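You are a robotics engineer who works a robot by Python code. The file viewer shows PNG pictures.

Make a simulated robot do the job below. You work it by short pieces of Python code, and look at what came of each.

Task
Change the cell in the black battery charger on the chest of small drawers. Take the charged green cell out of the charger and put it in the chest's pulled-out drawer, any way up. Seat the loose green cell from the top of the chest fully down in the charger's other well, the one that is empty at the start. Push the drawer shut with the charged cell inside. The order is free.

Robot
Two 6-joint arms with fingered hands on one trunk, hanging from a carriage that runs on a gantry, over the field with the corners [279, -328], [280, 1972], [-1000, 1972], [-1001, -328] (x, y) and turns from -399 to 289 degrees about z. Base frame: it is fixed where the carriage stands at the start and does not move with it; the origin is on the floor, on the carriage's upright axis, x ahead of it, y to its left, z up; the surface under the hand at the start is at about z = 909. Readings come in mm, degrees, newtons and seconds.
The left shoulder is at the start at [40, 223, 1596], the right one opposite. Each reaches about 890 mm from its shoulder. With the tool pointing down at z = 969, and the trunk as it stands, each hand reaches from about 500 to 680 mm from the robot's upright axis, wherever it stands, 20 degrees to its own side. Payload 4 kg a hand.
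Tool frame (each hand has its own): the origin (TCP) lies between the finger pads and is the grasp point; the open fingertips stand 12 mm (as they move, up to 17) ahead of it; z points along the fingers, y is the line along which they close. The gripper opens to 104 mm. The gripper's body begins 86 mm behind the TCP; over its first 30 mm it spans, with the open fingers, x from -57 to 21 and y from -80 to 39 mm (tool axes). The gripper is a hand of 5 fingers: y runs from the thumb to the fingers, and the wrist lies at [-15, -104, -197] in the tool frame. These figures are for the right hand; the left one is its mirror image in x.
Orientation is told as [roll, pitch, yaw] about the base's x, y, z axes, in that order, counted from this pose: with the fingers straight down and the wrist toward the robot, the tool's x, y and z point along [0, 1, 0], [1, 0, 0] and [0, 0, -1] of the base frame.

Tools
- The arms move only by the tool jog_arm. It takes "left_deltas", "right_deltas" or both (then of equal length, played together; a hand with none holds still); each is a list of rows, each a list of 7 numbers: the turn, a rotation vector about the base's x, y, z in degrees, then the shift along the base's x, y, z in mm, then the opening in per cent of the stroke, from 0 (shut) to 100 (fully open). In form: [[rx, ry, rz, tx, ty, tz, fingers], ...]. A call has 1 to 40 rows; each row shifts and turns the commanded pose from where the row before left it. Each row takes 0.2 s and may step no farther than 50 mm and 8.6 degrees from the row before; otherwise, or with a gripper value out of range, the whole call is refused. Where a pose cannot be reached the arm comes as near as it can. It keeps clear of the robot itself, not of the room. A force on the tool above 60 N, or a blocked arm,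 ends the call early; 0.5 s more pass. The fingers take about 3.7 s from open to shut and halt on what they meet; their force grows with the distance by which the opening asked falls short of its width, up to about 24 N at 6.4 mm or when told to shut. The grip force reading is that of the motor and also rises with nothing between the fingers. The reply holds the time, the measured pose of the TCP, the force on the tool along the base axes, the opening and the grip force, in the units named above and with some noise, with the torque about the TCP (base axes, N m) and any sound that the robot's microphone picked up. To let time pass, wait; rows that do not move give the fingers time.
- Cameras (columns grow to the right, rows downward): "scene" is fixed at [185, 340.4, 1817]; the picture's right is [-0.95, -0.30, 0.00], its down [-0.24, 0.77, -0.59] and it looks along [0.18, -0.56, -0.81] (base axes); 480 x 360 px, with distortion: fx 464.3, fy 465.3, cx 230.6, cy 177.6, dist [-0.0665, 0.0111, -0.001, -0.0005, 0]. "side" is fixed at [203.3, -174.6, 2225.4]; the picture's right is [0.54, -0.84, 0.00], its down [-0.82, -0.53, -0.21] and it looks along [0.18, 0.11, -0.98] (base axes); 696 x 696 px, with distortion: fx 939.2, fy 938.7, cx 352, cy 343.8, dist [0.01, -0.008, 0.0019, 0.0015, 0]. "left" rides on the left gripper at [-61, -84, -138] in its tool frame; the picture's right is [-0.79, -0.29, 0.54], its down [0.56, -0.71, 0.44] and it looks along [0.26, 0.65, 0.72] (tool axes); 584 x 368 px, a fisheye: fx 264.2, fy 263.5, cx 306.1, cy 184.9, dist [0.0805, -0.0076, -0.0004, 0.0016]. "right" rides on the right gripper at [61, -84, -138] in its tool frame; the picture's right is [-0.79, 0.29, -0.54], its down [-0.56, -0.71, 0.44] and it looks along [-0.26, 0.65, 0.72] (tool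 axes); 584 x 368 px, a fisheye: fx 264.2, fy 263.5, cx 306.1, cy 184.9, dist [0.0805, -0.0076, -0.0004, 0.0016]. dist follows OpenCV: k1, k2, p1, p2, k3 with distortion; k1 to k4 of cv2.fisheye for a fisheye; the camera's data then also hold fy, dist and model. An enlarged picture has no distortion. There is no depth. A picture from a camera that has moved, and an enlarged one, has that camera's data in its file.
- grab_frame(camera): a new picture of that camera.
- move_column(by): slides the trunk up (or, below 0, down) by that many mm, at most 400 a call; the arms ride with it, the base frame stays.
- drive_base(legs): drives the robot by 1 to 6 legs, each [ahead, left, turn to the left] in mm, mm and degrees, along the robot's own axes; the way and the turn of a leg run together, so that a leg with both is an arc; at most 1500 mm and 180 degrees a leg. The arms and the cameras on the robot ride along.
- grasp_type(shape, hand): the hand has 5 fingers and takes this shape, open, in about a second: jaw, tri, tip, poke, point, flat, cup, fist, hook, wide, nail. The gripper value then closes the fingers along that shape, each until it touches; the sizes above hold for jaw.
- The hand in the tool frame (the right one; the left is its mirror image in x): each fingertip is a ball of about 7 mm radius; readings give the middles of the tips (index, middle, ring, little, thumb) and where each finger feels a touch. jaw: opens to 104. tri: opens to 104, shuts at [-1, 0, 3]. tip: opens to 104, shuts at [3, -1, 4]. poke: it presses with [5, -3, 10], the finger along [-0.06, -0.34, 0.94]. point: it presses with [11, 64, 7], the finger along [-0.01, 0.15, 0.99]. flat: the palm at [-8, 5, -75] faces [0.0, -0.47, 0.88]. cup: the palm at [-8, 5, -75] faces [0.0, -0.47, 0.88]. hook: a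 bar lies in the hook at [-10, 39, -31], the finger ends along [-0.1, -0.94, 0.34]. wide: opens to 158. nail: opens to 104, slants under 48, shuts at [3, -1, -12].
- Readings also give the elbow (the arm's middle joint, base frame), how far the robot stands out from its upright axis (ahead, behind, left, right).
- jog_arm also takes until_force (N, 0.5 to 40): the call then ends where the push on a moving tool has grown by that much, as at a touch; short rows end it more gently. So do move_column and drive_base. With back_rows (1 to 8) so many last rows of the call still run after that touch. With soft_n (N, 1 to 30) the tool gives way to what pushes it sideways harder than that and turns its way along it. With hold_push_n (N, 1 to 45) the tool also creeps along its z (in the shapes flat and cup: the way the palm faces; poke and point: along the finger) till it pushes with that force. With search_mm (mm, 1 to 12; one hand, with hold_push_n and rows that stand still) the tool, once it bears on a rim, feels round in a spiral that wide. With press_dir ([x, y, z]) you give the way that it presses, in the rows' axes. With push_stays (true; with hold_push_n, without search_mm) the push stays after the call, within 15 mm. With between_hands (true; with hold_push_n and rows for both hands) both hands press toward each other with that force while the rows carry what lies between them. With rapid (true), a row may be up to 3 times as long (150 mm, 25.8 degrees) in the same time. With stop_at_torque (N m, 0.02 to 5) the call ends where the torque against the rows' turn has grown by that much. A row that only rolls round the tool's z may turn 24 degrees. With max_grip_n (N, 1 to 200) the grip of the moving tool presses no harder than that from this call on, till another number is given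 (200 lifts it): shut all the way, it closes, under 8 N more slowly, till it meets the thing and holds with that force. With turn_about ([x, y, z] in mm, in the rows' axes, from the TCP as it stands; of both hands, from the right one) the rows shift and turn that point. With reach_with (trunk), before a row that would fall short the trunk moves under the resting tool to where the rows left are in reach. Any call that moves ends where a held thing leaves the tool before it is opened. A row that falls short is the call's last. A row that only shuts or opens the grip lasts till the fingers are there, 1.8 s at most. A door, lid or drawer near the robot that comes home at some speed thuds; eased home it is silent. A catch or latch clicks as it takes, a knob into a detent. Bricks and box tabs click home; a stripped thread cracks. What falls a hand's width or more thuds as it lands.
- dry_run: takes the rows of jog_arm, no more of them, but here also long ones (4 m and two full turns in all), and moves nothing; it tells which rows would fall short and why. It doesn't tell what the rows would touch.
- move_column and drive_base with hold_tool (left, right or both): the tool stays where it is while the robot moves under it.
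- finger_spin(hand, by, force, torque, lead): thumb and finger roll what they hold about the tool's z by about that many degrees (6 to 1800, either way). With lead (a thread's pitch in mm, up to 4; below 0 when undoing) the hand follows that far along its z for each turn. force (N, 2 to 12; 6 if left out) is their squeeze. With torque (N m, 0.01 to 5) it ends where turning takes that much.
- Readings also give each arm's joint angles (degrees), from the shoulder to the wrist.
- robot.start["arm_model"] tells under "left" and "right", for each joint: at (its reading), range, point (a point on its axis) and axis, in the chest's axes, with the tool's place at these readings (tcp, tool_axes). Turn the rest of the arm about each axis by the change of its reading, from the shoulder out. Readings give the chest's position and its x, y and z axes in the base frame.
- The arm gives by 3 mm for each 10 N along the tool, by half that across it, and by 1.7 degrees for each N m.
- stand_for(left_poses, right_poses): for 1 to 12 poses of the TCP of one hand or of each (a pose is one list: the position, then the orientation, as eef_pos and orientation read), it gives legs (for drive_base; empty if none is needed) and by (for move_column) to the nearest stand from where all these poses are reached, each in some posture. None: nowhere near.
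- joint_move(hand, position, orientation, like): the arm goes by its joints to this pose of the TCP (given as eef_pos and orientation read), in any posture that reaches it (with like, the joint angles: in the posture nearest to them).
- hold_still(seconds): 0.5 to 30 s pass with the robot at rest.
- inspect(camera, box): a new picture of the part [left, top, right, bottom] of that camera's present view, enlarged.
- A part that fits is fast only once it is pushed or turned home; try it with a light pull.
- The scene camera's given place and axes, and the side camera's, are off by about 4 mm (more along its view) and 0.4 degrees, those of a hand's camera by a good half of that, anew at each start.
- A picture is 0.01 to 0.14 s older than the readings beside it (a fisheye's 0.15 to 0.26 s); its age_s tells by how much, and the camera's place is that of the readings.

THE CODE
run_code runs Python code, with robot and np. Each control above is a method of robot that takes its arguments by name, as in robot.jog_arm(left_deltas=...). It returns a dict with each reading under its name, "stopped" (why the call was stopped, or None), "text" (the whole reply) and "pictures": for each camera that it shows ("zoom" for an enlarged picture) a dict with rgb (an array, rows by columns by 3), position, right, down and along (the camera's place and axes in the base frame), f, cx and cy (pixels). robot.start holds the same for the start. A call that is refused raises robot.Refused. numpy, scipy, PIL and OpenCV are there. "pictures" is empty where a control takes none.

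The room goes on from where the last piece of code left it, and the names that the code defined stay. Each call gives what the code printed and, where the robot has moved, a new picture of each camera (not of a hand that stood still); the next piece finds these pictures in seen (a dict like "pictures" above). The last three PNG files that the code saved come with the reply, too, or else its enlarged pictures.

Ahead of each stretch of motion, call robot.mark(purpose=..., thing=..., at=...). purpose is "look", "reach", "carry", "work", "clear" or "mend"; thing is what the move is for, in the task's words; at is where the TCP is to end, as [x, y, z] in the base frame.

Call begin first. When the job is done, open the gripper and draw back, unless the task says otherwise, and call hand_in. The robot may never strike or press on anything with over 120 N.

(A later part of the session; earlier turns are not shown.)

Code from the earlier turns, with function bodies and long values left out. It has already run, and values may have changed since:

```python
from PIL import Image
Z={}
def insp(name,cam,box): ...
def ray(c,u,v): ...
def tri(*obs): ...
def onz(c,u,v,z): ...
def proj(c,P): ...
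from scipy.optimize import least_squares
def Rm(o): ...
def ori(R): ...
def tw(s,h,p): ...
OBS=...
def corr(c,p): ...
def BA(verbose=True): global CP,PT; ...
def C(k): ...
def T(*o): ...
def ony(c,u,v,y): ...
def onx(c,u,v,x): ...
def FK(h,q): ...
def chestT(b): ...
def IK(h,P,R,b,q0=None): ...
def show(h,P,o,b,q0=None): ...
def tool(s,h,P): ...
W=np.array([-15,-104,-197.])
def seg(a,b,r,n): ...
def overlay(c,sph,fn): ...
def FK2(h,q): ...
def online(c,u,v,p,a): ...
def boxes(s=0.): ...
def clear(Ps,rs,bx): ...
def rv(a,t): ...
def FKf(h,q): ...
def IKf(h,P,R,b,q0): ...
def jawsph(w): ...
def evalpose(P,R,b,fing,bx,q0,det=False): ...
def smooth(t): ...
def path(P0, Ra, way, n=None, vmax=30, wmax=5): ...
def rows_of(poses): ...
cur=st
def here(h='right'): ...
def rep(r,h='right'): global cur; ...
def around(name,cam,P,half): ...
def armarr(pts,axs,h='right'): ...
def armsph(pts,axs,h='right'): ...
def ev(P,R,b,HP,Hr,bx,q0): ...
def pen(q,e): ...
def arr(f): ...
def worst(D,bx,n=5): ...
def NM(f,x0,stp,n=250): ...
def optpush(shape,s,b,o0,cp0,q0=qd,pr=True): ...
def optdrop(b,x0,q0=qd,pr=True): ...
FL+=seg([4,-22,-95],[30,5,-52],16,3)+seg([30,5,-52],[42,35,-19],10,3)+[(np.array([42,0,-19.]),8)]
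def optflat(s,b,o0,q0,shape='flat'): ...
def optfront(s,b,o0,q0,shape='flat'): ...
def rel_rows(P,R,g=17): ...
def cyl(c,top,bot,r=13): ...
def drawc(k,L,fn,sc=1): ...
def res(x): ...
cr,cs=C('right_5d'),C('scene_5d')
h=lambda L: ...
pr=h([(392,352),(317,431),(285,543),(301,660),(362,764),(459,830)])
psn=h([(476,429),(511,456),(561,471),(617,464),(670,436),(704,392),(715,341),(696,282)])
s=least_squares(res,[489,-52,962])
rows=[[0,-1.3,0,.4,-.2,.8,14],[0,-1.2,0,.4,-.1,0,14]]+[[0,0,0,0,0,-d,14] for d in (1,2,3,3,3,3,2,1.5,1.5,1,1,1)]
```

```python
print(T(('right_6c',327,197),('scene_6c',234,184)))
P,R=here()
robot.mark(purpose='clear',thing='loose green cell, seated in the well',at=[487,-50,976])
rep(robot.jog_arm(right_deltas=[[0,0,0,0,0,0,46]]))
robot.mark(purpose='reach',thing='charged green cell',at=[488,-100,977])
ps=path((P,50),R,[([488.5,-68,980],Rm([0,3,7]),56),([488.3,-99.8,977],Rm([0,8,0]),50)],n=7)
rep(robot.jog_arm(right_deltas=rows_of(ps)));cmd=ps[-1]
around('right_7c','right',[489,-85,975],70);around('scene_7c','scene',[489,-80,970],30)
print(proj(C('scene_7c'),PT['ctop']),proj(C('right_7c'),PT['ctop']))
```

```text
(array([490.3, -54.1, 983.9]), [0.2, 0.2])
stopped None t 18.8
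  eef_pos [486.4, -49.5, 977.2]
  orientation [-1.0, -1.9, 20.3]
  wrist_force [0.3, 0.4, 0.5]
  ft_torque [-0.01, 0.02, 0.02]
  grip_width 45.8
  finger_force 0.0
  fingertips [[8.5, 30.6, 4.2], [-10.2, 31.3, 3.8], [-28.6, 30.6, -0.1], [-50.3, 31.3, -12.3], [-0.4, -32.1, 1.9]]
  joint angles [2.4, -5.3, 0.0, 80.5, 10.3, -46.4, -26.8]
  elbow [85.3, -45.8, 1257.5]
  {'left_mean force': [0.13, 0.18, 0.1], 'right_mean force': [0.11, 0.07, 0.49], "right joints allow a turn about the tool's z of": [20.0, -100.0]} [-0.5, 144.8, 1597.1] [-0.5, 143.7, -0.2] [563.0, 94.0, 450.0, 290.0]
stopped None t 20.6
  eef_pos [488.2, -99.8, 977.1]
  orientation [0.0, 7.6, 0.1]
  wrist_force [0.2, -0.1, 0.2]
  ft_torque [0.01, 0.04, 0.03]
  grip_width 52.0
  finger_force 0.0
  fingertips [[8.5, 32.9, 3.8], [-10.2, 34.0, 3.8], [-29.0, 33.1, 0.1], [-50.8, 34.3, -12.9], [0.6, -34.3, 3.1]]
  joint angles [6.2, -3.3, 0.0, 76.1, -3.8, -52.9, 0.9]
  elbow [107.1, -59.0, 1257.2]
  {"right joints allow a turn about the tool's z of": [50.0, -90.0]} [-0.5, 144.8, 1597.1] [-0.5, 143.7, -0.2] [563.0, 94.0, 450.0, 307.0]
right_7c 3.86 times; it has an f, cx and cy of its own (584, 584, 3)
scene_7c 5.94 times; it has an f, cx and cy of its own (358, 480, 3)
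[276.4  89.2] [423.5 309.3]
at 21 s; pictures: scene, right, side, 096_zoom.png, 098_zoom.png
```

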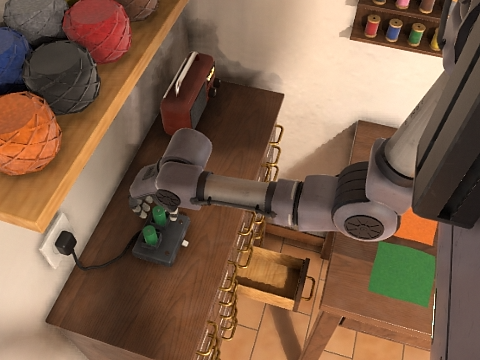

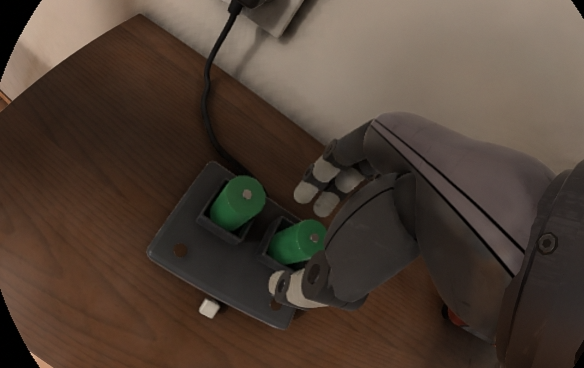

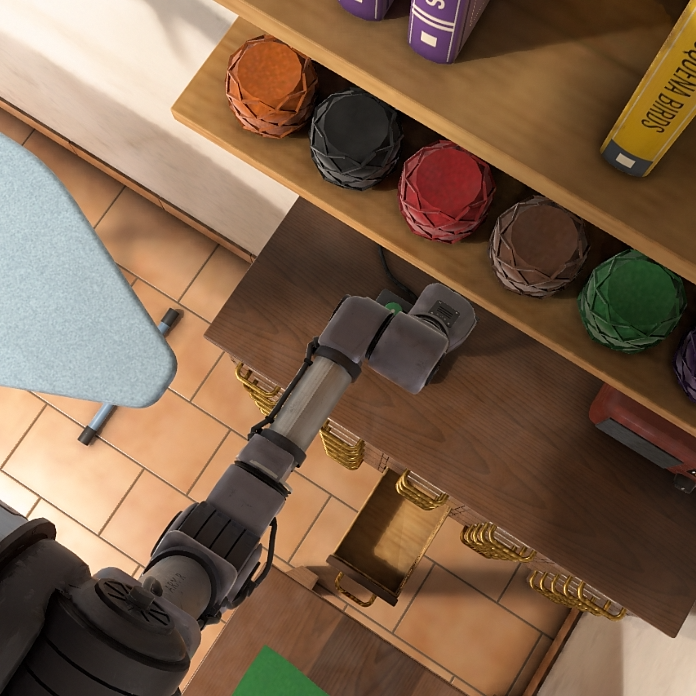

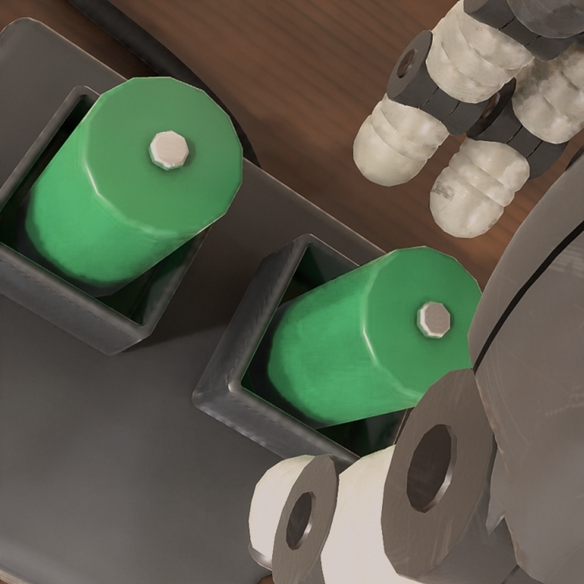

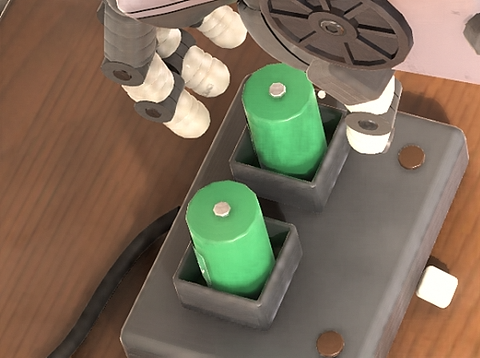

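```python
print('new',T(('right_7c',170,149),('scene_7c',221.5,208.5)),'charged',T(('right_7c',436,319),('scene_7c',277,89)))
b1=[0,145,0,1596]
ps=path((cmd[0],14),cmd[1],[([488.3,-99.8,1008],Rm([0,8,0]),14),([440,-122,1028],Rm([0,9,0]),14),([320,-175,1005],Rm([0,13,3]),14),([232,-205,925],Rm([0,17,5]),14),([215,-208,804],Rm([0,18,5]),14)],vmax=25)
HP,Hr=arr(jawsph(20)+[(np.array([0,2,26.]),16)]);q=cur['right_joint angles']
for p in ps:
    q,e,D=ev(p[0],p[1],b1,HP,Hr,boxes(),q);print(p[0],q,round(e,1),worst(D,boxes(),3))
for dz in (50,100,150,207):
    q,e,D=ev(p[0]-[0,0,dz],p[1],[0,145,0,1596-dz],HP,Hr,boxes(),q);print(dz,worst(D,boxes(),5))
print(robot.dry_run(right_deltas=rows_of(ps))['text'])
```

```text
new (array([491.6, -55. , 982. ]), [0.4, 0.4]) charged (array([ 493.7, -108.5,  978.1]), [0.9, 0.9])
[488.3 -99.8 977. ] [  6.6  -3.3   0.   75.6  -3.8 -53.2   1. ] 0.0 [('ctop', 55, 25), ('cface', 55, 45), ('h13', 55, 154)]
[488.3 -99.8 988.6] [  6.2  -3.4   0.   78.3  -3.8 -55.5   0.8] 0.0 [('ctop', 55, 37), ('cface', 55, 57), ('shelf', 64, 149)]
[ 488.3  -99.8 1001. ] [  5.8  -3.5   0.   81.1  -3.8 -57.9   0.6] 0.0 [('ctop', 55, 49), ('cface', 55, 69), ('shelf', 64, 137)]
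[ 487.8 -100.  1010.4] [  5.5  -3.6   0.   83.2  -3.8 -59.7   0.5] 0.0 [('ctop', 55, 58), ('cface', 55, 78), ('shelf', 64, 127)]
[ 478.4 -104.4 1018.3] [  3.9  -3.1   0.   86.7  -3.2 -61.8   0.2] 0.0 [('ctop', 55, 66), ('cface', 55, 86), ('shelf', 64, 120)]
[ 460.2 -112.8 1025. ] [  1.   -2.    0.   91.4  -2.  -64.   -0.1] 0.0 [('ctop', 55, 73), ('cface', 55, 93), ('shelf', 74, 118)]
[ 440.3 -121.9 1028. ] [ -2.1  -0.6   0.   95.5  -0.6 -65.4  -0.1] 0.0 [('ctop', 55, 76), ('cface', 55, 96), ('shelf', 74, 122)]
[ 422.2 -130.1 1027.3] [ -4.8   0.8   0.   98.3   0.8 -65.9  -0. ] 0.0 [('ctop', 55, 75), ('cface', 55, 95), ('shelf', 64, 130)]
[ 402.5 -139.2 1025.2] [ -7.7   2.6   0.  100.8   2.6 -66.1  -0. ] 0.0 [('ctop', 55, 73), ('cface', 55, 93), ('h13', 55, 133)]
[ 381.8 -148.7 1021.7] [-10.8   4.6   0.  103.    4.5 -65.9  -0.1] 0.0 [('ctop', 55, 70), ('cface', 55, 90), ('h03', 55, 122)]
[ 360.6 -158.2 1017. ] [-14.    6.7   0.  104.8   6.6 -65.2  -0.1] 0.0 [('ctop', 55, 65), ('cface', 55, 85), ('h03', 55, 112)]
[ 339.7 -167.1 1011.3] [-17.    8.8   0.  106.1   8.4 -64.2  -0. ] 0.0 [('ctop', 55, 59), ('cface', 55, 79), ('h03', 55, 104)]
[ 319.9 -175.  1005. ] [-19.9  10.7   0.  106.9  10.  -62.8   0.1] 0.0 [('ctop', 55, 54), ('cface', 55, 75), ('h03', 55, 97)]
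[ 299.9 -182.5  995.8] [-22.6  12.3   0.  107.   11.4 -60.9   0.1] 0.0 [('ctop', 55, 52), ('cface', 55, 74), ('h03', 55, 88)]
[ 279.  -189.9  982.3] [-25.   13.6   0.  105.9  12.6 -58.2  -0.3] 0.0 [('ctop', 55, 54), ('cface', 55, 75), ('h03', 55, 79)]
[ 259.8 -196.5  965.9] [-26.8  14.4   0.  103.8  13.6 -55.2  -1.2] 0.0 [('ctop', 32, 60), ('h03', 55, 72), ('cface', 55, 80)]
[ 244.2 -201.6  948.1] [-27.7  14.6   0.  100.8  14.4 -52.2  -2.4] 0.0 [('ctop', 29, 53), ('h03', 55, 69), ('cface', 29, 75)]
[ 233.9 -204.6  930.4] [-27.6  14.3   0.   97.4  14.9 -49.4  -3.8] 0.0 [('ctop', 29, 43), ('cface', 29, 64), ('h03', 32, 67)]
[ 228.7 -205.6  913.2] [-26.8  13.6   0.   93.5  15.1 -46.9  -5.2] 0.0 [('ctop', 29, 36), ('cface', 29, 55), ('h03', 31, 56)]
[ 224.5 -206.4  895.4] [-25.5  12.9   0.   89.3  15.5 -44.3  -6.7] 0.0 [('ctop', 29, 34), ('h03', 29, 42), ('cface', 29, 48)]
[ 221.1 -207.   877.6] [-24.   12.2   0.   84.7  15.9 -41.6  -8.3] 0.0 [('h03', 29, 27), ('ctop', 29, 38), ('cface', 29, 47)]
[ 218.5 -207.4  860.1] [-22.3  11.5   0.   80.   16.5 -38.9 -10. ] 0.0 [('h03', 29, 18), ('ctop', 29, 40), ('cface', 29, 49)]
[ 216.7 -207.7  843.5] [-20.4  10.9   0.   75.1  17.2 -36.2 -11.7] 0.0 [('h03', 29, 17), ('ctop', 19, 41), ('cface', 29, 51)]
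[ 215.7 -207.9  828.3] [-18.4  10.4   0.   70.3  18.1 -33.6 -13.6] 0.0 [('h03', 29, 18), ('ctop', 19, 42), ('cface', 19, 51)]
[ 215.1 -208.   815. ] [-16.4  10.    0.   65.7  19.2 -31.2 -15.4] 0.0 [('h03', 29, 18), ('ctop', 19, 42), ('cface', 19, 51)]
[ 215. -208.  804.] [-14.5   9.7   0.   61.6  20.3 -29.1 -17.2] 0.0 [('h03', 19, 19), ('ctop', 19, 42), ('h02', 29, 48)]
50 [('h03', 19, 18), ('h02', 29, 19), ('cface', 19, 51), ('ctop', 18, 62), ('h-12', 43, 69)]
100 [('h02', 19, 18), ('h03', 17, 41), ('h01', 29, 44), ('cface', 19, 51), ('dfront', 55, 64)]
150 [('h01', 29, 19), ('h02', 19, 19), ('dfront', 55, 28), ('ttop', 3, 41), ('dl', 55, 43)]
207 [('dr', 47, 14), ('h01', 19, 17), ('dfront', 54, 19), ('ttop', 60, 22), ('dl', 22, 32)]
every row is in reach
right fingertips at the last pose, as now bent (base frame): [[244.0, -196.0, 792.0], [246.0, -215.0, 791.0], [248.0, -234.0, 795.0], [255.0, -254.0, 806.0], [181.0, -211.0, 813.0]]
at 21 s; pictures: scene, side
```

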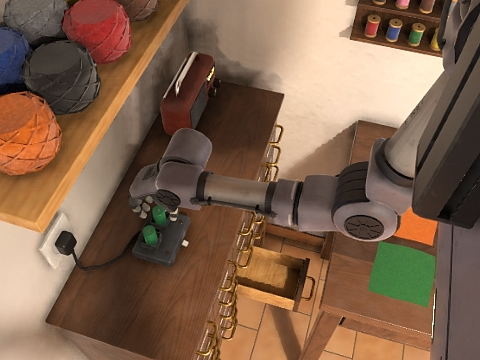

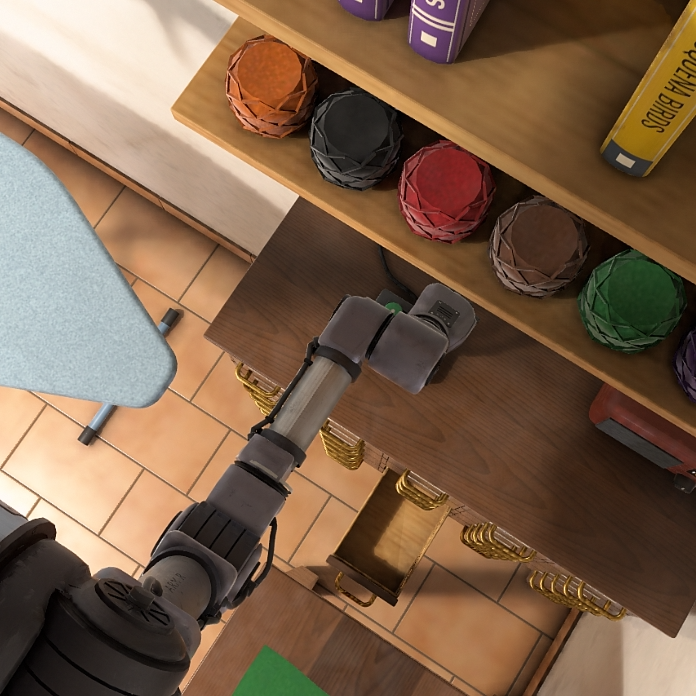

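```python
rep(robot.jog_arm(right_deltas=[[0,0,0,0,0,0,14]]*3,max_grip_n=14))
ok=cur['right_finger_force']>6 and cur['stopped'] is None
if ok:
    robot.mark(purpose='carry',thing='charged green cell to the pulled-out drawer',at=[215,-208,570])
    rep(robot.jog_arm(right_deltas=[[0,0,0,0,0,d,14] for d in (4,5,5,5,5)],until_force=6))
    if cur['stopped'] is None and cur['right_finger_force']>6:
        ps=path((cmd[0]+[0,0,24],14),cmd[1],[([484,-102,1016],Rm([0,8,0]),14),([440,-122,1028],Rm([0,9,0]),14),([320,-175,1005],Rm([0,13,3]),14),([232,-205,925],Rm([0,17,5]),14),([215,-208,804],Rm([0,18,5]),14)],vmax=28)
        rep(robot.jog_arm(right_deltas=rows_of(ps)));cmd=ps[-1]
insp('side_8ch','side',[340,275,470,405]);insp('scene_8ch','scene',[120,190,210,280]);around('right_8d','right',[240,-215,680],100)
```

```text
stopped None t 22.4
  eef_pos [488.7, -99.8, 977.3]
  orientation [0.0, 7.5, 0.2]
  wrist_force [1.6, -0.3, 0.0]
  ft_torque [-0.03, -0.04, -0.03]
  grip_width 17.9
  finger_force 9.6
  fingertips [[6.6, 15.7, 3.5], [-9.8, 17.5, 4.5], [-26.7, 9.7, -0.3], [-45.9, 11.9, -12.4], [-0.4, -16.4, 2.8]]
  joint angles [6.2, -3.3, 0.0, 76.1, -3.8, -52.7, 0.9]
  elbow [107.1, -59.0, 1257.2]
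  {'left_mean force': [-0.12, 0.07, -0.09], 'right_mean force': [0.41, 0.09, -0.06], 'right_touch': [[4.3, 11.9, 3.9], [-8.3, 13.9, 5.0], None, None, [-1.0, -11.2, 2.6]], "right joints allow a turn about the tool's z of": [50.0, -90.0]} [-0.4, 144.8, 1597.1] [-0.5, 143.6, -0.2] [563.0, 94.0, 450.0, 306.0]
stopped None t 23.9
  eef_pos [487.8, -100.5, 1000.9]
  orientation [0.0, 7.5, 0.2]
  wrist_force [0.1, 0.8, -0.6]
  ft_torque [0.03, 0.01, -0.03]
  grip_width 17.9
  finger_force 12.8
  fingertips [[7.2, 14.7, 3.8], [-9.6, 16.7, 4.9], [-26.7, 9.7, -0.3], [-45.9, 11.9, -12.4], [-1.4, -16.2, 2.9]]
  joint angles [5.4, -3.5, 0.0, 81.7, -3.7, -57.5, 0.5]
  elbow [101.9, -58.7, 1256.6]
  {'right_touch': [[3.8, 11.2, 4.6], [-8.0, 13.1, 5.1], None, None, [-1.0, -11.4, 2.4]], "right joints allow a turn about the tool's z of": [40.0, -100.0]} [-0.5, 144.8, 1597.1] [-0.5, 143.7, -0.2] [563.0, 94.0, 450.0, 307.0]
stopped None t 28.6
  eef_pos [215.0, -206.6, 805.5]
  orientation [0.4, 17.4, 4.9]
  wrist_force [0.4, 0.0, -0.8]
  ft_torque [-0.01, 0.01, -0.03]
  grip_width 17.9
  finger_force 9.8
  fingertips [[7.2, 14.7, 3.8], [-9.4, 16.8, 3.8], [-26.7, 9.7, -0.3], [-45.9, 11.9, -12.4], [0.0, -16.4, 2.5]]
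  joint angles [-15.0, 9.8, 0.0, 62.3, 20.9, -28.8, -17.3]
  elbow [-19.2, -136.8, 1260.3]
  {'right_touch': [[4.4, 10.6, 3.9], [-7.6, 12.7, 6.3], None, None, [-1.6, -11.9, 1.6]], "right joints allow a turn about the tool's z of": [10.0, -60.0]} [-0.5, 144.8, 1597.1] [-0.5, 143.7, -0.2] [563.0, 94.0, 450.0, 414.0]
side_8ch 5.35 times; it has an f, cx and cy of its own (696, 696, 3)
scene_8ch 3.96 times; it has an f, cx and cy of its own (358, 480, 3)
right_8d 2.55 times; it has an f, cx and cy of its own (584, 584, 3)
at 29 s; pictures: scene, right, side, 105_zoom.png, 106_zoom.png, 108_zoom.png
```

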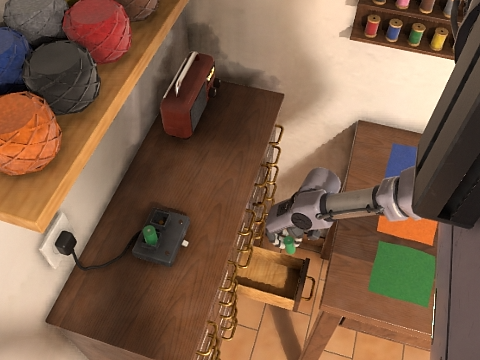

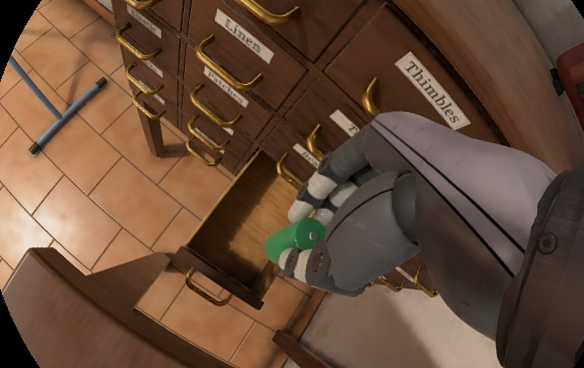

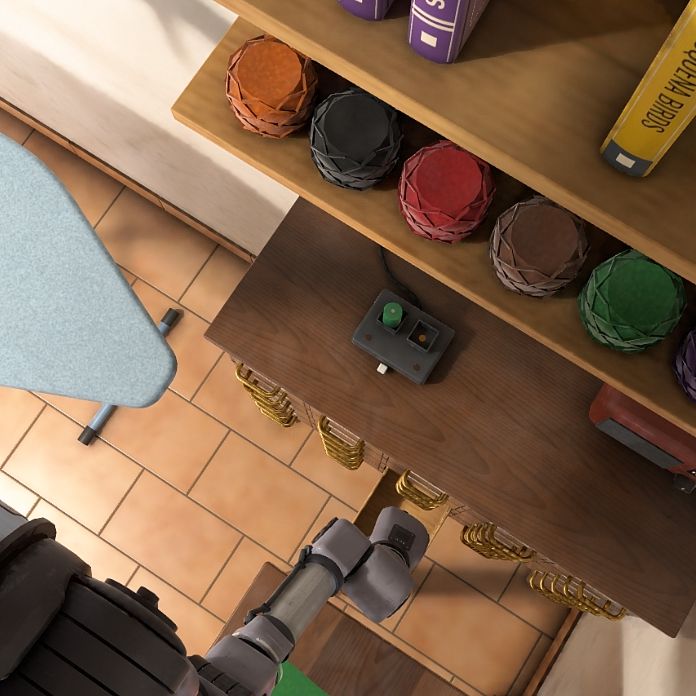

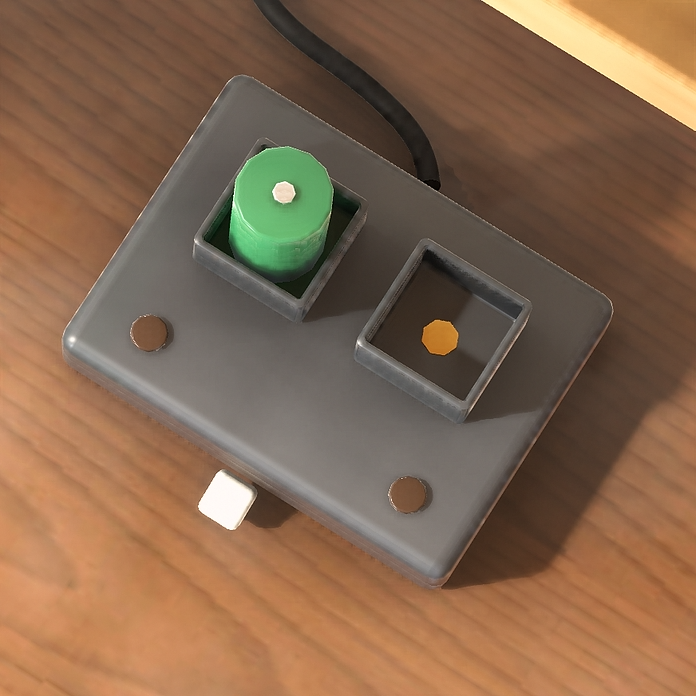

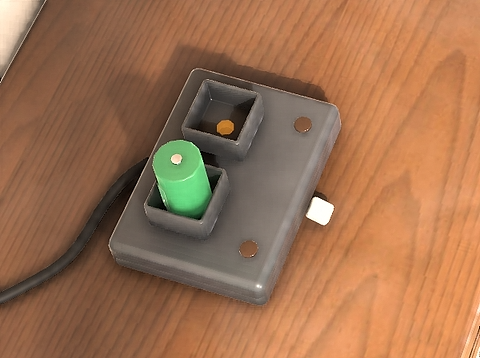

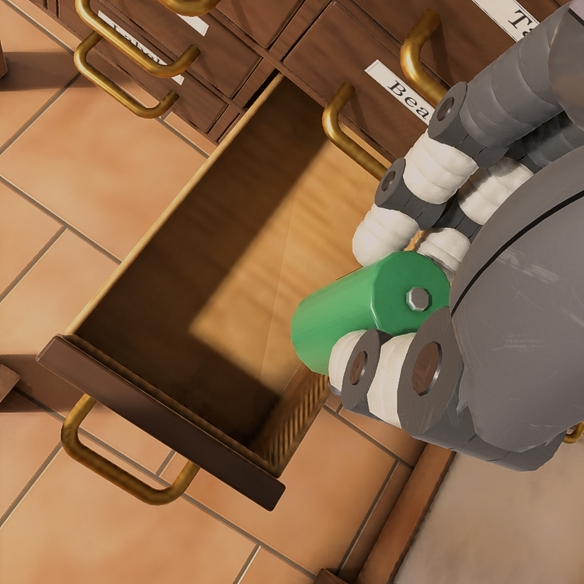

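```python
print('new nub',T(('side_8ch',283.5,192),('scene_8ch',176.5,158.5)),'old nub',T(('side_ch',454,295),('scene_ch',213,79)))
for n,p in (('f1',(56,335)),('f2',(36,358)),('f3',(286,486)),('f4',(271,512))):
    print(n,T(*OBS[n],('right_8d',*p)),T(OBS[n][1],('right_8d',*p)))
print('handle',T(('side_d',110,555),('scene_d',375,252),('right_8d',70,440)),T(('side_d',235,633),('scene_d',391,176),('right_8d',162,498)))
c=C('right_8d')
print('floor corner',ony(c,252,437,-275.5),'floor +y',ony(c,140,288,-156),'wall at chest',ony(c,278,72,-151))
print('handle above',ony(c,345,88,-181.5),ony(c,329,115,-181.5),ony(c,432,15,-181.5),ony(c,409,48,-181.5))
Z['right_8']=seen['right'];c=C('right_8')
print('top handle',ony(c,376,80,-181.5),ony(c,366,100,-181.5),'table corner',ony(c,30,249,-78.6),onx(c,30,249,111),onx(c,50,251,111))
insp('right_8t','right',[0,230,170,368]);insp('right_8h','right',[170,0,400,190]);insp('side_8h','side',[290,460,460,630])
```

```text
new nub (array([488.4, -51.3, 989.6]), [0.1, 0.1]) old nub (array([ 489.3, -101.6,  988.9]), [0.1, 0.1])
f1 (array([ 163. , -148.8,  608.2]), [0.8, 0.4, 0.5, 1.3]) (array([ 163.1, -149.9,  604.6]), [0.5, 0.5])
f2 (array([ 150.7, -149.3,  610.4]), [0.5, 0.2, 0.3, 1.0]) (array([ 151. , -149.6,  609.1]), [0.5, 0.5])
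f3 (array([ 163.7, -282.5,  608.9]), [0.6, 0.8, 0.4, 0.6]) (array([ 163.3, -286.4,  600. ]), [0.2, 0.2])
f4 (array([ 150.5, -283.7,  607.8]), [0.4, 0.3, 0.7, 0.1]) (array([ 150.4, -283.6,  608.5]), [0.1, 0.1])
handle (array([ 125.1, -187.3,  556.7]), [1.2, 0.5, 1.5]) (array([ 125.9, -246.7,  557.8]), [1.1, 0.6, 1.0])
floor corner [ 174.3 -275.5  536.6] floor +y [ 180.2 -156.   851.5] wall at chest [ 507.6 -151.   246.9]
handle above [ 329.8 -181.5  660.6] [ 304.8 -181.5  677.2] [ 327.6 -181.5  755.5] [ 308.2 -181.5  757.7]
top handle [ 328.4 -181.5  842.4] [ 297.1 -181.5  849.6] table corner [107.5 -78.6 795.1] [111.  -82.6 804.4] [111.  -84.8 782. ]
right_8t 1.13 times; it has an f, cx and cy of its own (584, 584, 3)
right_8h 2.07 times; it has an f, cx and cy of its own (584, 584, 3)
side_8h 4.10 times; it has an f, cx and cy of its own (696, 696, 3)
at 29 s; pictures: 110_zoom.png, 111_zoom.png, 112_zoom.png
```

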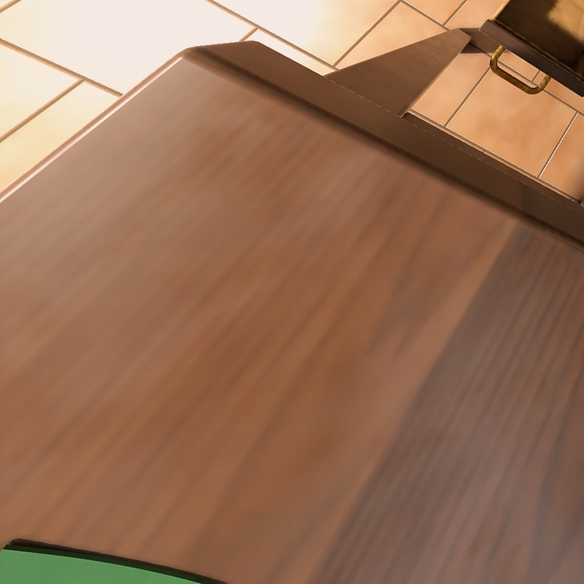

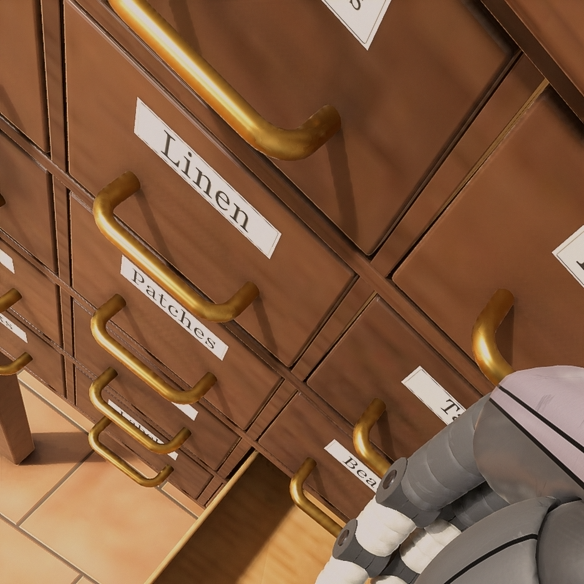

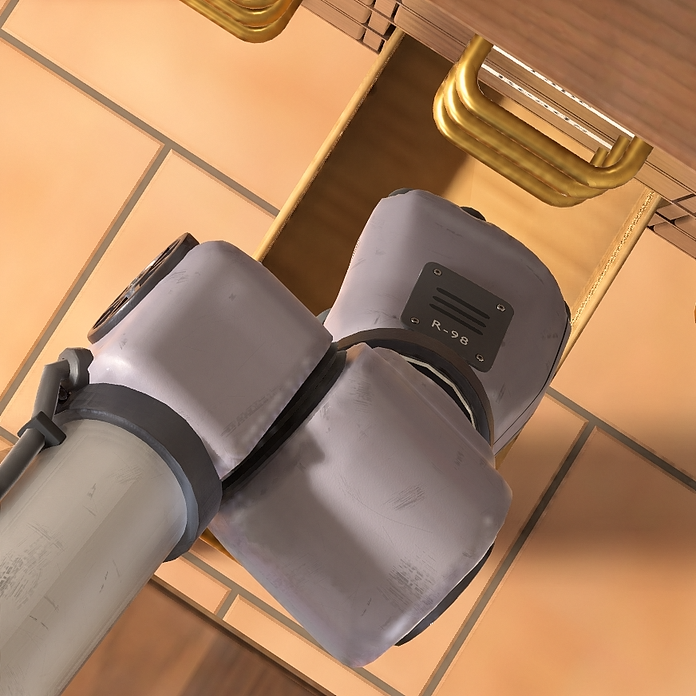

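```python
c=C('side_8h')
print('knuckles',[onz(c,*p,868) for p in [(425,190),(480,213),(530,250),(560,288)]],'handle',onz(c,510,170,845),onz(c,510,188,660))
print('wrist rear',onz(c,360,668,1040),onz(c,290,615,1020),onz(c,215,530,1000))
around('scene_8h','scene',[190,-190,980],70)
_,_,pts,axs=FKf('right',cur['right_joint angles']);pts+=np.array(cur['chest position'])
overlay(C('scene_8h'),armsph(pts,axs)[30:],'o2.png');Image.fromarray(Z['scene_8h']['rgb']).resize((960,716),Image.BICUBIC).save('o1.png')
HP,Hr=arr(jawsph(36)+[(np.array([0,5,26.]),14)])
for bz in (1390,1400):
  for x,p in ((215,17.4),(219,17.4),(219,20)):
    q,e,D=ev(np.array([x,-206,568.]),Rm([0.4,p,5]),[0,145,0,bz],HP,Hr,boxes(),cur['right_joint angles']);print(bz,x,p,q,worst(D,boxes(),5),np.sort(D[:,0])[:4],np.argsort(D[:,0])[:4])
c=C('right_8d')
Rn=Rm(cur['right_orientation'])
def fitcell(c,nubpx,foot,s):
    P=np.array(s['right_eef_pos']);Rn=Rm(s['right_orientation'])
    def f(x):
        g=P+Rn@np.array([-1.2,1,3]);ax=Rn@np.array([x[0],x[1],1]);ax/=np.linalg.norm(ax)
        nub=g-ax*x[2];ft=nub+47*ax;r=list((proj(c,nub)-nubpx)/6)
        for p in foot:
            o,d=ray(c,*p);Q=o+d*((ft-o)@ax)/(d@ax);r.append(np.linalg.norm(Q-ft)-12.8)
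        f.o=(ax,ft);return r
    s_=least_squares(f,[0,0,14]);f(s_.x);print(np.round(s_.x,2).tolist(),np.array(s_.fun),np.round(f.o[0],3).tolist(),f.o[1])
fitcell(c,(419,298),[(300,302),(291,320),(291,342),(301,361),(318,373)],cur)
```

```text
knuckles [array([ 275. , -192.9,  868. ]), array([ 278.7, -213.1,  868. ]), array([ 277.3, -234.4,  868. ]), array([ 272., -250.,  868.])] handle [ 298.4 -214.7  845. ] [ 305.3 -223.9  660. ]
wrist rear [ 137.3 -248.8 1040. ] [ 137.7 -224.  1020. ] [ 145.4 -191.8 1000. ]
scene_8h 2.54 times; it has an f, cx and cy of its own (358, 480, 3)
1390 215 17.4 [ -8.5   9.    0.   48.7  26.9 -22.5 -25.3] [('dfront', 54, 12), ('dr', 47, 15), ('ttop', 60, 15), ('h01', 19, 18), ('dl', 22, 27)] [15.2 17.2 22.2 23. ] [60 59 87 61]
1390 219 17.4 [ -7.9   9.    0.   48.2  26.8 -22.5 -25.3] [('h01', 19, 14), ('dr', 47, 15), ('dfront', 54, 16), ('ttop', 60, 19), ('dl', 22, 27)] [19.2 21.2 25.3 26.9] [60 59 87 61]
1390 219 20 [ -6.6   8.7   0.   47.   23.7 -25.  -22.7] [('h01', 19, 11), ('dr', 47, 15), ('dfront', 54, 16), ('dl', 21, 26), ('ttop', 60, 30)] [29.6 31.3 31.5 34.3] [60 87 59 88]
1400 215 17.4 [ -5.7   8.9   0.   43.2  30.4 -20.1 -29.5] [('dfront', 54, 12), ('ttop', 60, 15), ('dr', 47, 15), ('h01', 19, 18), ('dl', 22, 27)] [14.8 16.2 22.7 25.2] [60 59 61  0]
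1400 219 17.4 [ -5.1   8.9   0.   42.5  30.4 -20.2 -29.6] [('h01', 19, 14), ('dr', 47, 15), ('dfront', 54, 16), ('ttop', 60, 19), ('dl', 22, 27)] [18.7 20.2 26.7 29.2] [60 59 61  0]
1400 219 20 [ -3.7   8.6   0.   41.1  26.6 -22.3 -26.4] [('h01', 19, 11), ('dr', 47, 15), ('dfront', 54, 16), ('dl', 21, 26), ('ttop', 60, 29)] [29.2 30.4 37.7 38. ] [60 59 61 87]
[-0.05, 0.06, 14.72] [-1.2 -2.1 -0.6 -0.3  0.1  0.2  0.2] [-0.233, -0.061, -0.971] [ 207.6 -209.7  771. ]
at 29 s; pictures: o2.png, o1.png
```

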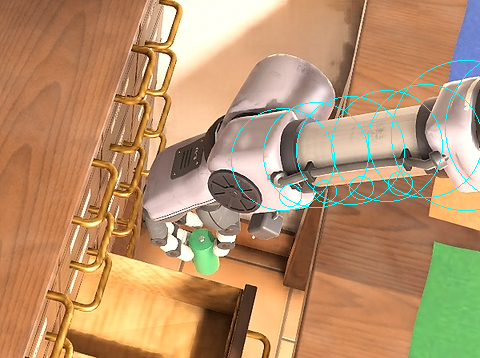

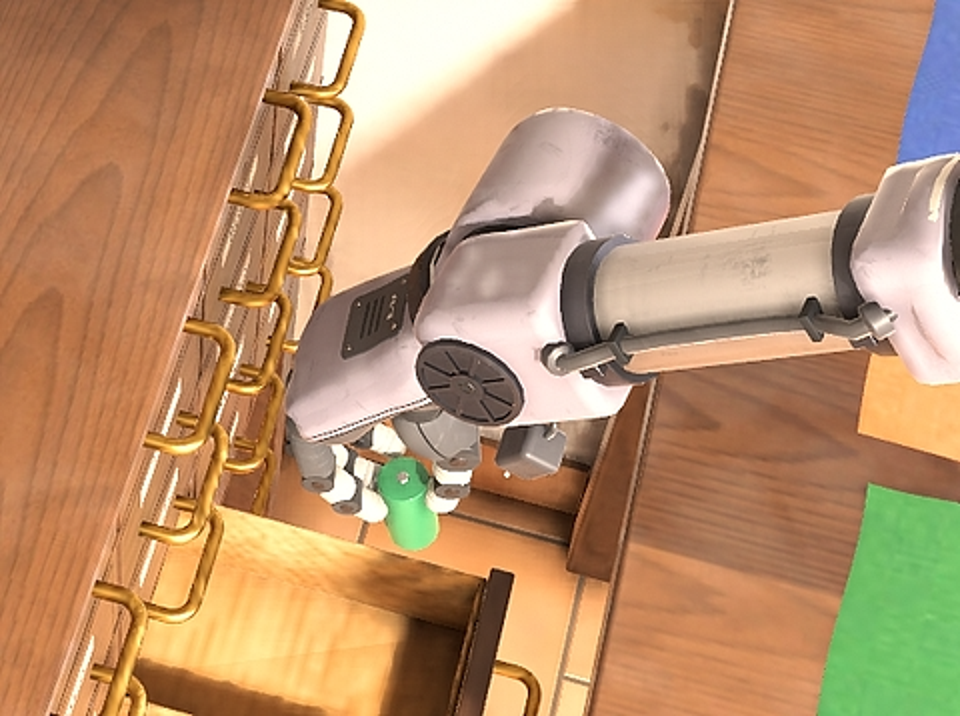

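```python
rep(robot.move_column(by=-205));cmd=(cmd[0]-[0,0,205],cmd[1],cmd[2]);print(cur['left_eef_pos'])
around('right_9d','right',[215,-205,560],110);insp('side_9h','side',[270,460,460,650]);around('scene_9h','scene',[190,-190,700],60)
```

```text
stopped None t 31.6
  eef_pos [215.6, -206.9, 601.0]
  orientation [0.2, 17.4, 4.8]
  wrist_force [0.3, -0.6, -0.8]
  ft_torque [0.02, 0.01, -0.01]
  grip_width 18.2
  finger_force 10.1
  fingertips [[7.2, 14.7, 3.8], [-9.4, 16.8, 3.8], [-26.7, 9.7, -0.3], [-45.9, 11.9, -12.4], [0.0, -16.4, 2.5]]
  joint angles [-15.0, 9.7, 0.0, 62.2, 20.7, -28.7, -17.2]
  elbow [-17.8, -137.5, 1055.1]
  {'right_touch': [[4.4, 11.0, 3.4], [-7.9, 13.3, 4.7], None, None, [-0.8, -12.3, 1.9]]} [0.2, 145.0, 1391.8] [-0.5, 143.7, -0.2] [563.0, 94.0, 451.0, 413.0]
[486.6, 531.3, 985.6]
right_9d 2.25 times; it has an f, cx and cy of its own (584, 584, 3)
side_9h 3.67 times; it has an f, cx and cy of its own (696, 696, 3)
scene_9h 2.94 times; it has an f, cx and cy of its own (358, 480, 3)
at 32 s; pictures: scene, right, left, side, 117_zoom.png, 118_zoom.png, 120_zoom.png
```

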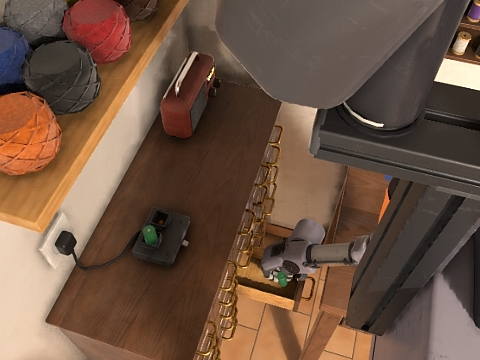

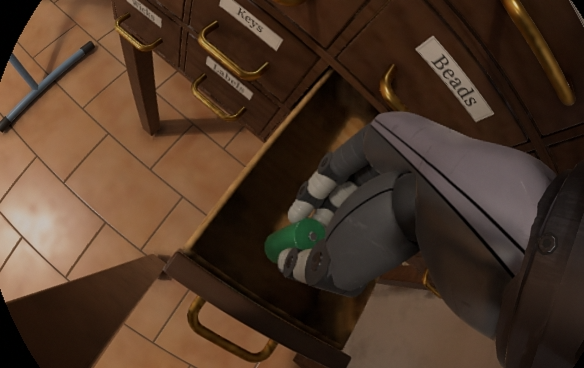

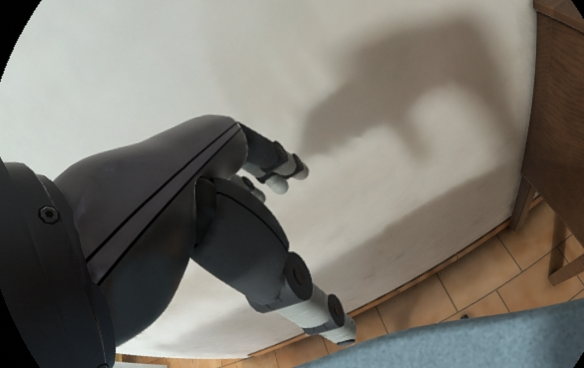

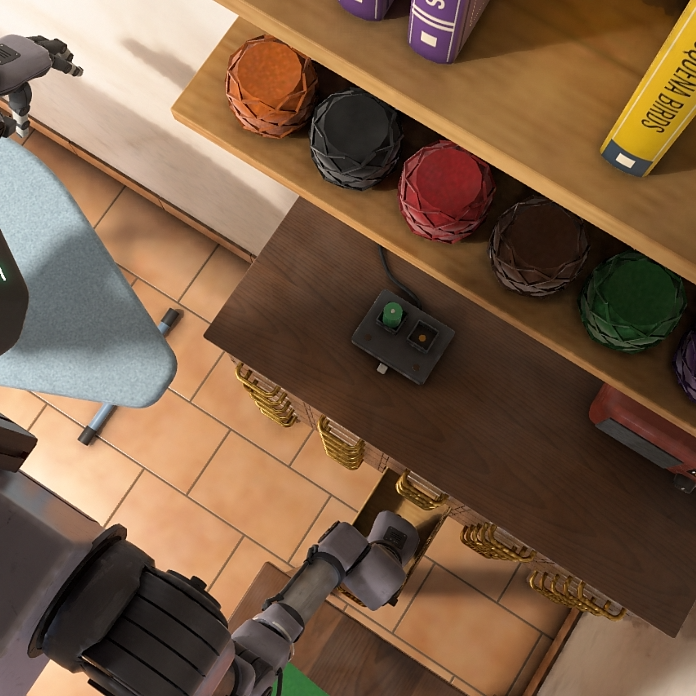

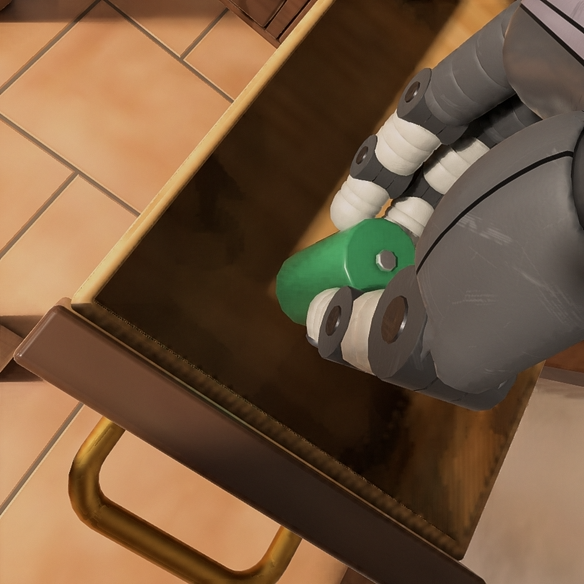

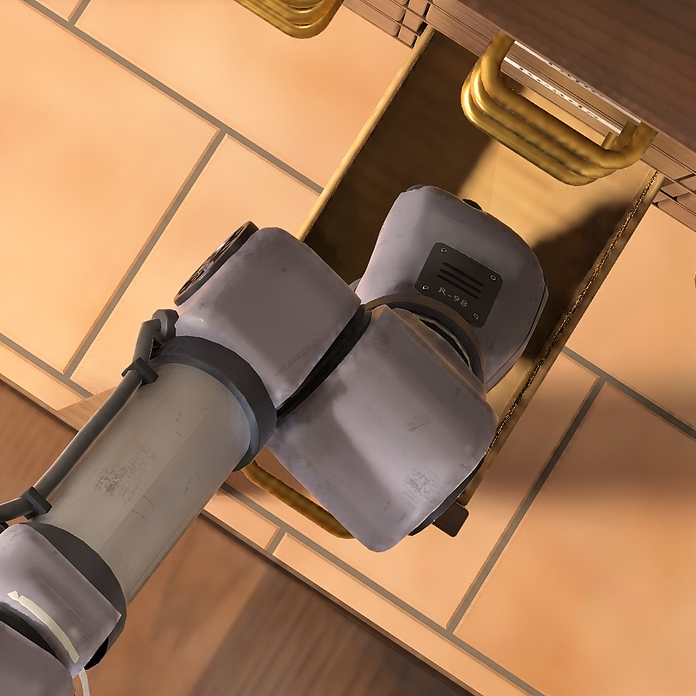

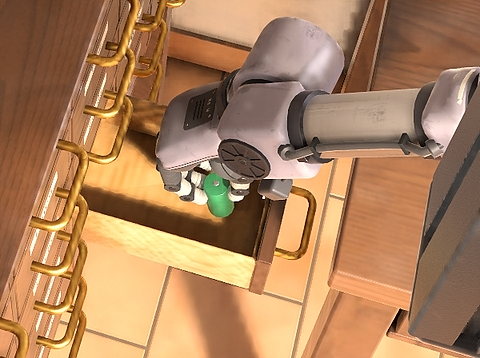

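```python
rows=[[0,0,0,1,0,-5,14]]*4+[[0,0,0,0,0,-d,14] for d in (4,3,2,2,2,2,2,2,2)]
rep(robot.jog_arm(right_deltas=rows,until_force=3))
around('right_10d','right',[215,-205,560],90);around('scene_10h','scene',[200,-190,620],45)
```

```text
stopped stopped in row 11 (right hand): the force on the tool changed by as much as was asked; the commanded pose now lies on the row's line, as far along as the tool got t 34.3
  eef_pos [218.4, -207.0, 568.7]
  orientation [0.3, 17.3, 4.9]
  wrist_force [-0.3, 0.2, -0.4]
  ft_torque [0.01, -0.05, 0.0]
  grip_width 19.3
  finger_force 9.1
  fingertips [[7.2, 14.7, 3.8], [-9.4, 16.8, 3.8], [-26.7, 9.7, -0.3], [-45.9, 11.9, -12.4], [0.1, -17.1, 2.7]]
  joint angles [-7.7, 9.0, 0.0, 47.6, 26.8, -22.1, -25.4]
  elbow [25.4, -130.3, 1047.5]
  {'right_touch': [[3.7, 10.7, 4.2], [-8.1, 13.1, 4.6], None, None, [-1.4, -12.6, 2.4]], "right joints allow a turn about the tool's z of": [0.0, -30.0], 'stopped in row 11 (right hand)': "the force on the tool changed by as much as was asked; the commanded pose now lies on the row's line, as far along as the tool got"} [0.1, 144.9, 1391.7] [-0.5, 143.6, -0.2] [563.0, 94.0, 450.0, 417.0]
right_10d 2.88 times; it has an f, cx and cy of its own (584, 584, 3)
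scene_10h 3.92 times; it has an f, cx and cy of its own (358, 480, 3)
at 34 s; pictures: scene, right, side, 124_zoom.png, 126_zoom.png
```

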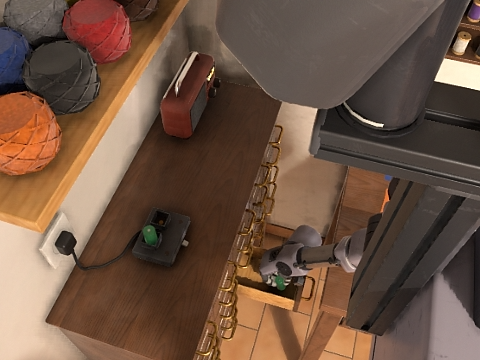

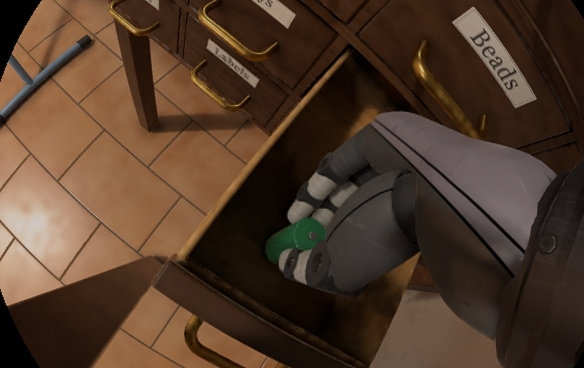

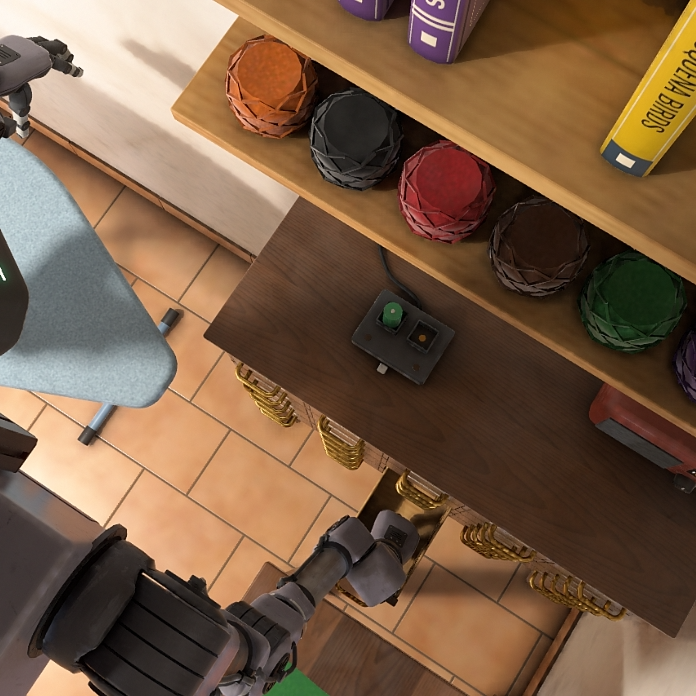

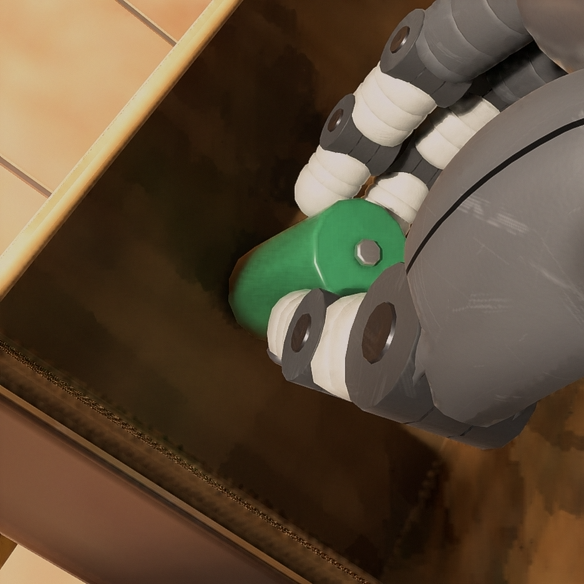

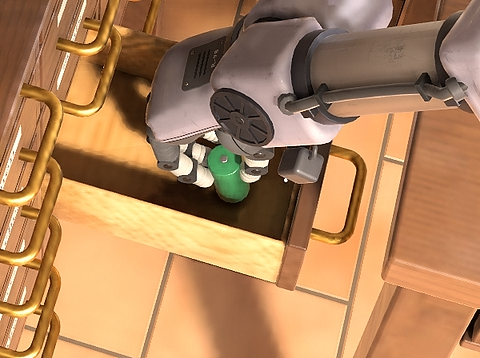

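```python
_old=boxes
def boxes(s=0.):
    B={'ttop':[-600,111,-680,-78,768,802],'apron':[-600,87,-660,-101,645,770],'leg':[44,94,-145,-96,0,770],
       'ctop':[327,640,-620,166,880,910],'cface':[330,640,-610,156,612,890],'board':[40,430,168,1400,870,912]}
    for k in range(-2,3):
        for j,z in enumerate((560,655,750,845)):
            if k==0 and j==0: continue
            y=-216+145*k;B[f'h{k}{j}']=[298,340,y-40,y+40,z-9,z+9]
    D={'dfront':[150.5,169,-284,-149,525,609],'dl':[165,340,-156,-150,524,602],'dr':[165,340,-281,-275,524,602],'dh':[116,150,-256,-178,553,564],'dcell':[197,224,-224,-197,530,582]}
    for k,v in D.items(): B[k]=[v[0]+s,v[1]+s]+v[2:]
    return list(B),np.array(list(B.values()),float)
P,R=here()
Rs=Rm([0,42,-5]);Ps_=np.array([213,-213,903.])-Rs@W;print(Ps_)
ps=path((P,47),R,[(P+[0,0,24],R,47),([205,-204,645],Rm([0,27,2]),47),(Ps_,Rs,47)],vmax=18,wmax=4)
HP,Hr=arr(jawsph(49));q=cur['right_joint angles'];b2=[0,145,0,1391.5]
for p in ps:
    q,e,D=ev(p[0],p[1],b2,HP,Hr,boxes(),q);print(p[0],ori(p[1]),q,round(e,1),worst(D,boxes(),4))
HP,Hr=arr(FL);print(worst(ev(Ps_,Rs,b2,HP,Hr,boxes(),q)[2],boxes()))
HP,Hr=arr(jawsph(104));print(worst(ev(Ps_,Rs,b2,HP,Hr,boxes(),q)[2],boxes()))
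print(robot.dry_run(right_deltas=rows_of(ps))['text'])
```

```text
[ 160.  -193.3  687. ]
[ 218.4 -207.   568.7] [ 0.3 17.3  4.9] [ -7.8   9.    0.   47.8  27.1 -22.2 -25.6] 0.0 [('dcell', 54, 0), ('dfront', 54, 9), ('h01', 19, 11), ('dr', 47, 13)]
[ 218.4 -207.   576.1] [ 0.3 17.3  4.9] [ -9.6   9.2   0.   51.5  25.1 -23.8 -23.1] 0.0 [('dcell', 54, 0), ('dfront', 54, 9), ('h01', 19, 11), ('dr', 47, 13)]
[ 218.4 -207.   586.4] [ 0.3 17.3  4.9] [-11.9   9.4   0.   56.1  23.1 -26.  -20.4] 0.0 [('dcell', 54, 5), ('dfront', 54, 9), ('h01', 19, 11), ('dr', 47, 13)]
[ 218.1 -206.9  599. ] [ 0.3 17.5  4.8] [-14.2   9.7   0.   61.2  20.9 -28.7 -17.5] 0.0 [('dfront', 54, 9), ('h01', 28, 12), ('dr', 47, 13), ('dcell', 26, 14)]
[ 215.7 -206.4  614. ] [ 0.2 19.5  4.3] [-16.2   9.9   0.   66.5  17.6 -33.7 -13.2] 0.0 [('dfront', 54, 11), ('h01', 28, 12), ('dcell', 26, 18), ('dr', 47, 18)]
[ 211.2 -205.4  629.7] [ 0.  23.   3.3] [-17.5   9.9   0.   71.4  14.4 -40.3  -9. ] 0.0 [('h01', 29, 11), ('dfront', 54, 23), ('dcell', 26, 27), ('h02', 18, 28)]
[ 205.6 -204.1  643.7] [-0.  26.6  2.1] [-18.3  10.    0.   75.2  12.6 -46.9  -5.9] 0.0 [('h01', 29, 16), ('h02', 18, 24), ('dcell', 26, 37), ('dfront', 54, 37)]
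[ 199.2 -202.7  655.1] [ 0.1 29.7  1. ] [-18.9  10.2   0.   78.1  11.8 -52.2  -3.7] 0.0 [('h01', 29, 22), ('h02', 19, 24), ('dl', 26, 43), ('dcell', 33, 46)]
[ 191.2 -200.8  665.2] [ 0.1 32.8 -0.3] [-19.4  10.3   0.   80.6  11.3 -57.1  -1.7] 0.0 [('h02', 9, 26), ('h01', 29, 30), ('h03', 2, 45), ('dl', 26, 48)]
[ 182.4 -198.7  673.6] [ 0.1 35.7 -1.6] [-19.9  10.3   0.   82.5  11.  -61.4   0.1] 0.0 [('h02', 9, 30), ('h01', 29, 40), ('h03', 2, 45), ('dfront', 33, 48)]
[ 173.6 -196.6  680. ] [ 0.1 38.3 -3. ] [-20.3  10.4   0.   83.8  11.  -64.9   1.7] 0.0 [('h02', 9, 36), ('dfront', 33, 47), ('h03', 2, 47), ('h01', 29, 49)]
[ 165.8 -194.7  684.4] [ 0.  40.4 -4.1] [-20.5  10.4   0.   84.6  11.  -67.6   3. ] 0.0 [('h02', 9, 41), ('apron', 54, 43), ('dfront', 33, 47), ('h03', 1, 49)]
[ 160.  -193.3  687. ] [-0. 42. -5.] [-20.7  10.4   0.   85.   11.2 -69.4   3.9] 0.0 [('apron', 54, 38), ('h02', 9, 46), ('dfront', 33, 47), ('ttop', 50, 47)]
[('h01', 31, 26), ('h02', 9, 46), ('dl', 25, 50), ('h03', 1, 50), ('dr', 37, 54)]
[('apron', 54, 18), ('ttop', 53, 31), ('leg', 54, 39), ('dfront', 33, 39), ('dl', 26, 44)]
every row is in reach
right fingertips at the last pose, as now bent (base frame): [[169.0, -187.0, 674.0], [169.0, -204.0, 673.0], [165.0, -221.0, 680.0], [173.0, -241.0, 688.0], [146.0, -192.0, 697.0]]
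at 34 s; pictures: scene, side
```

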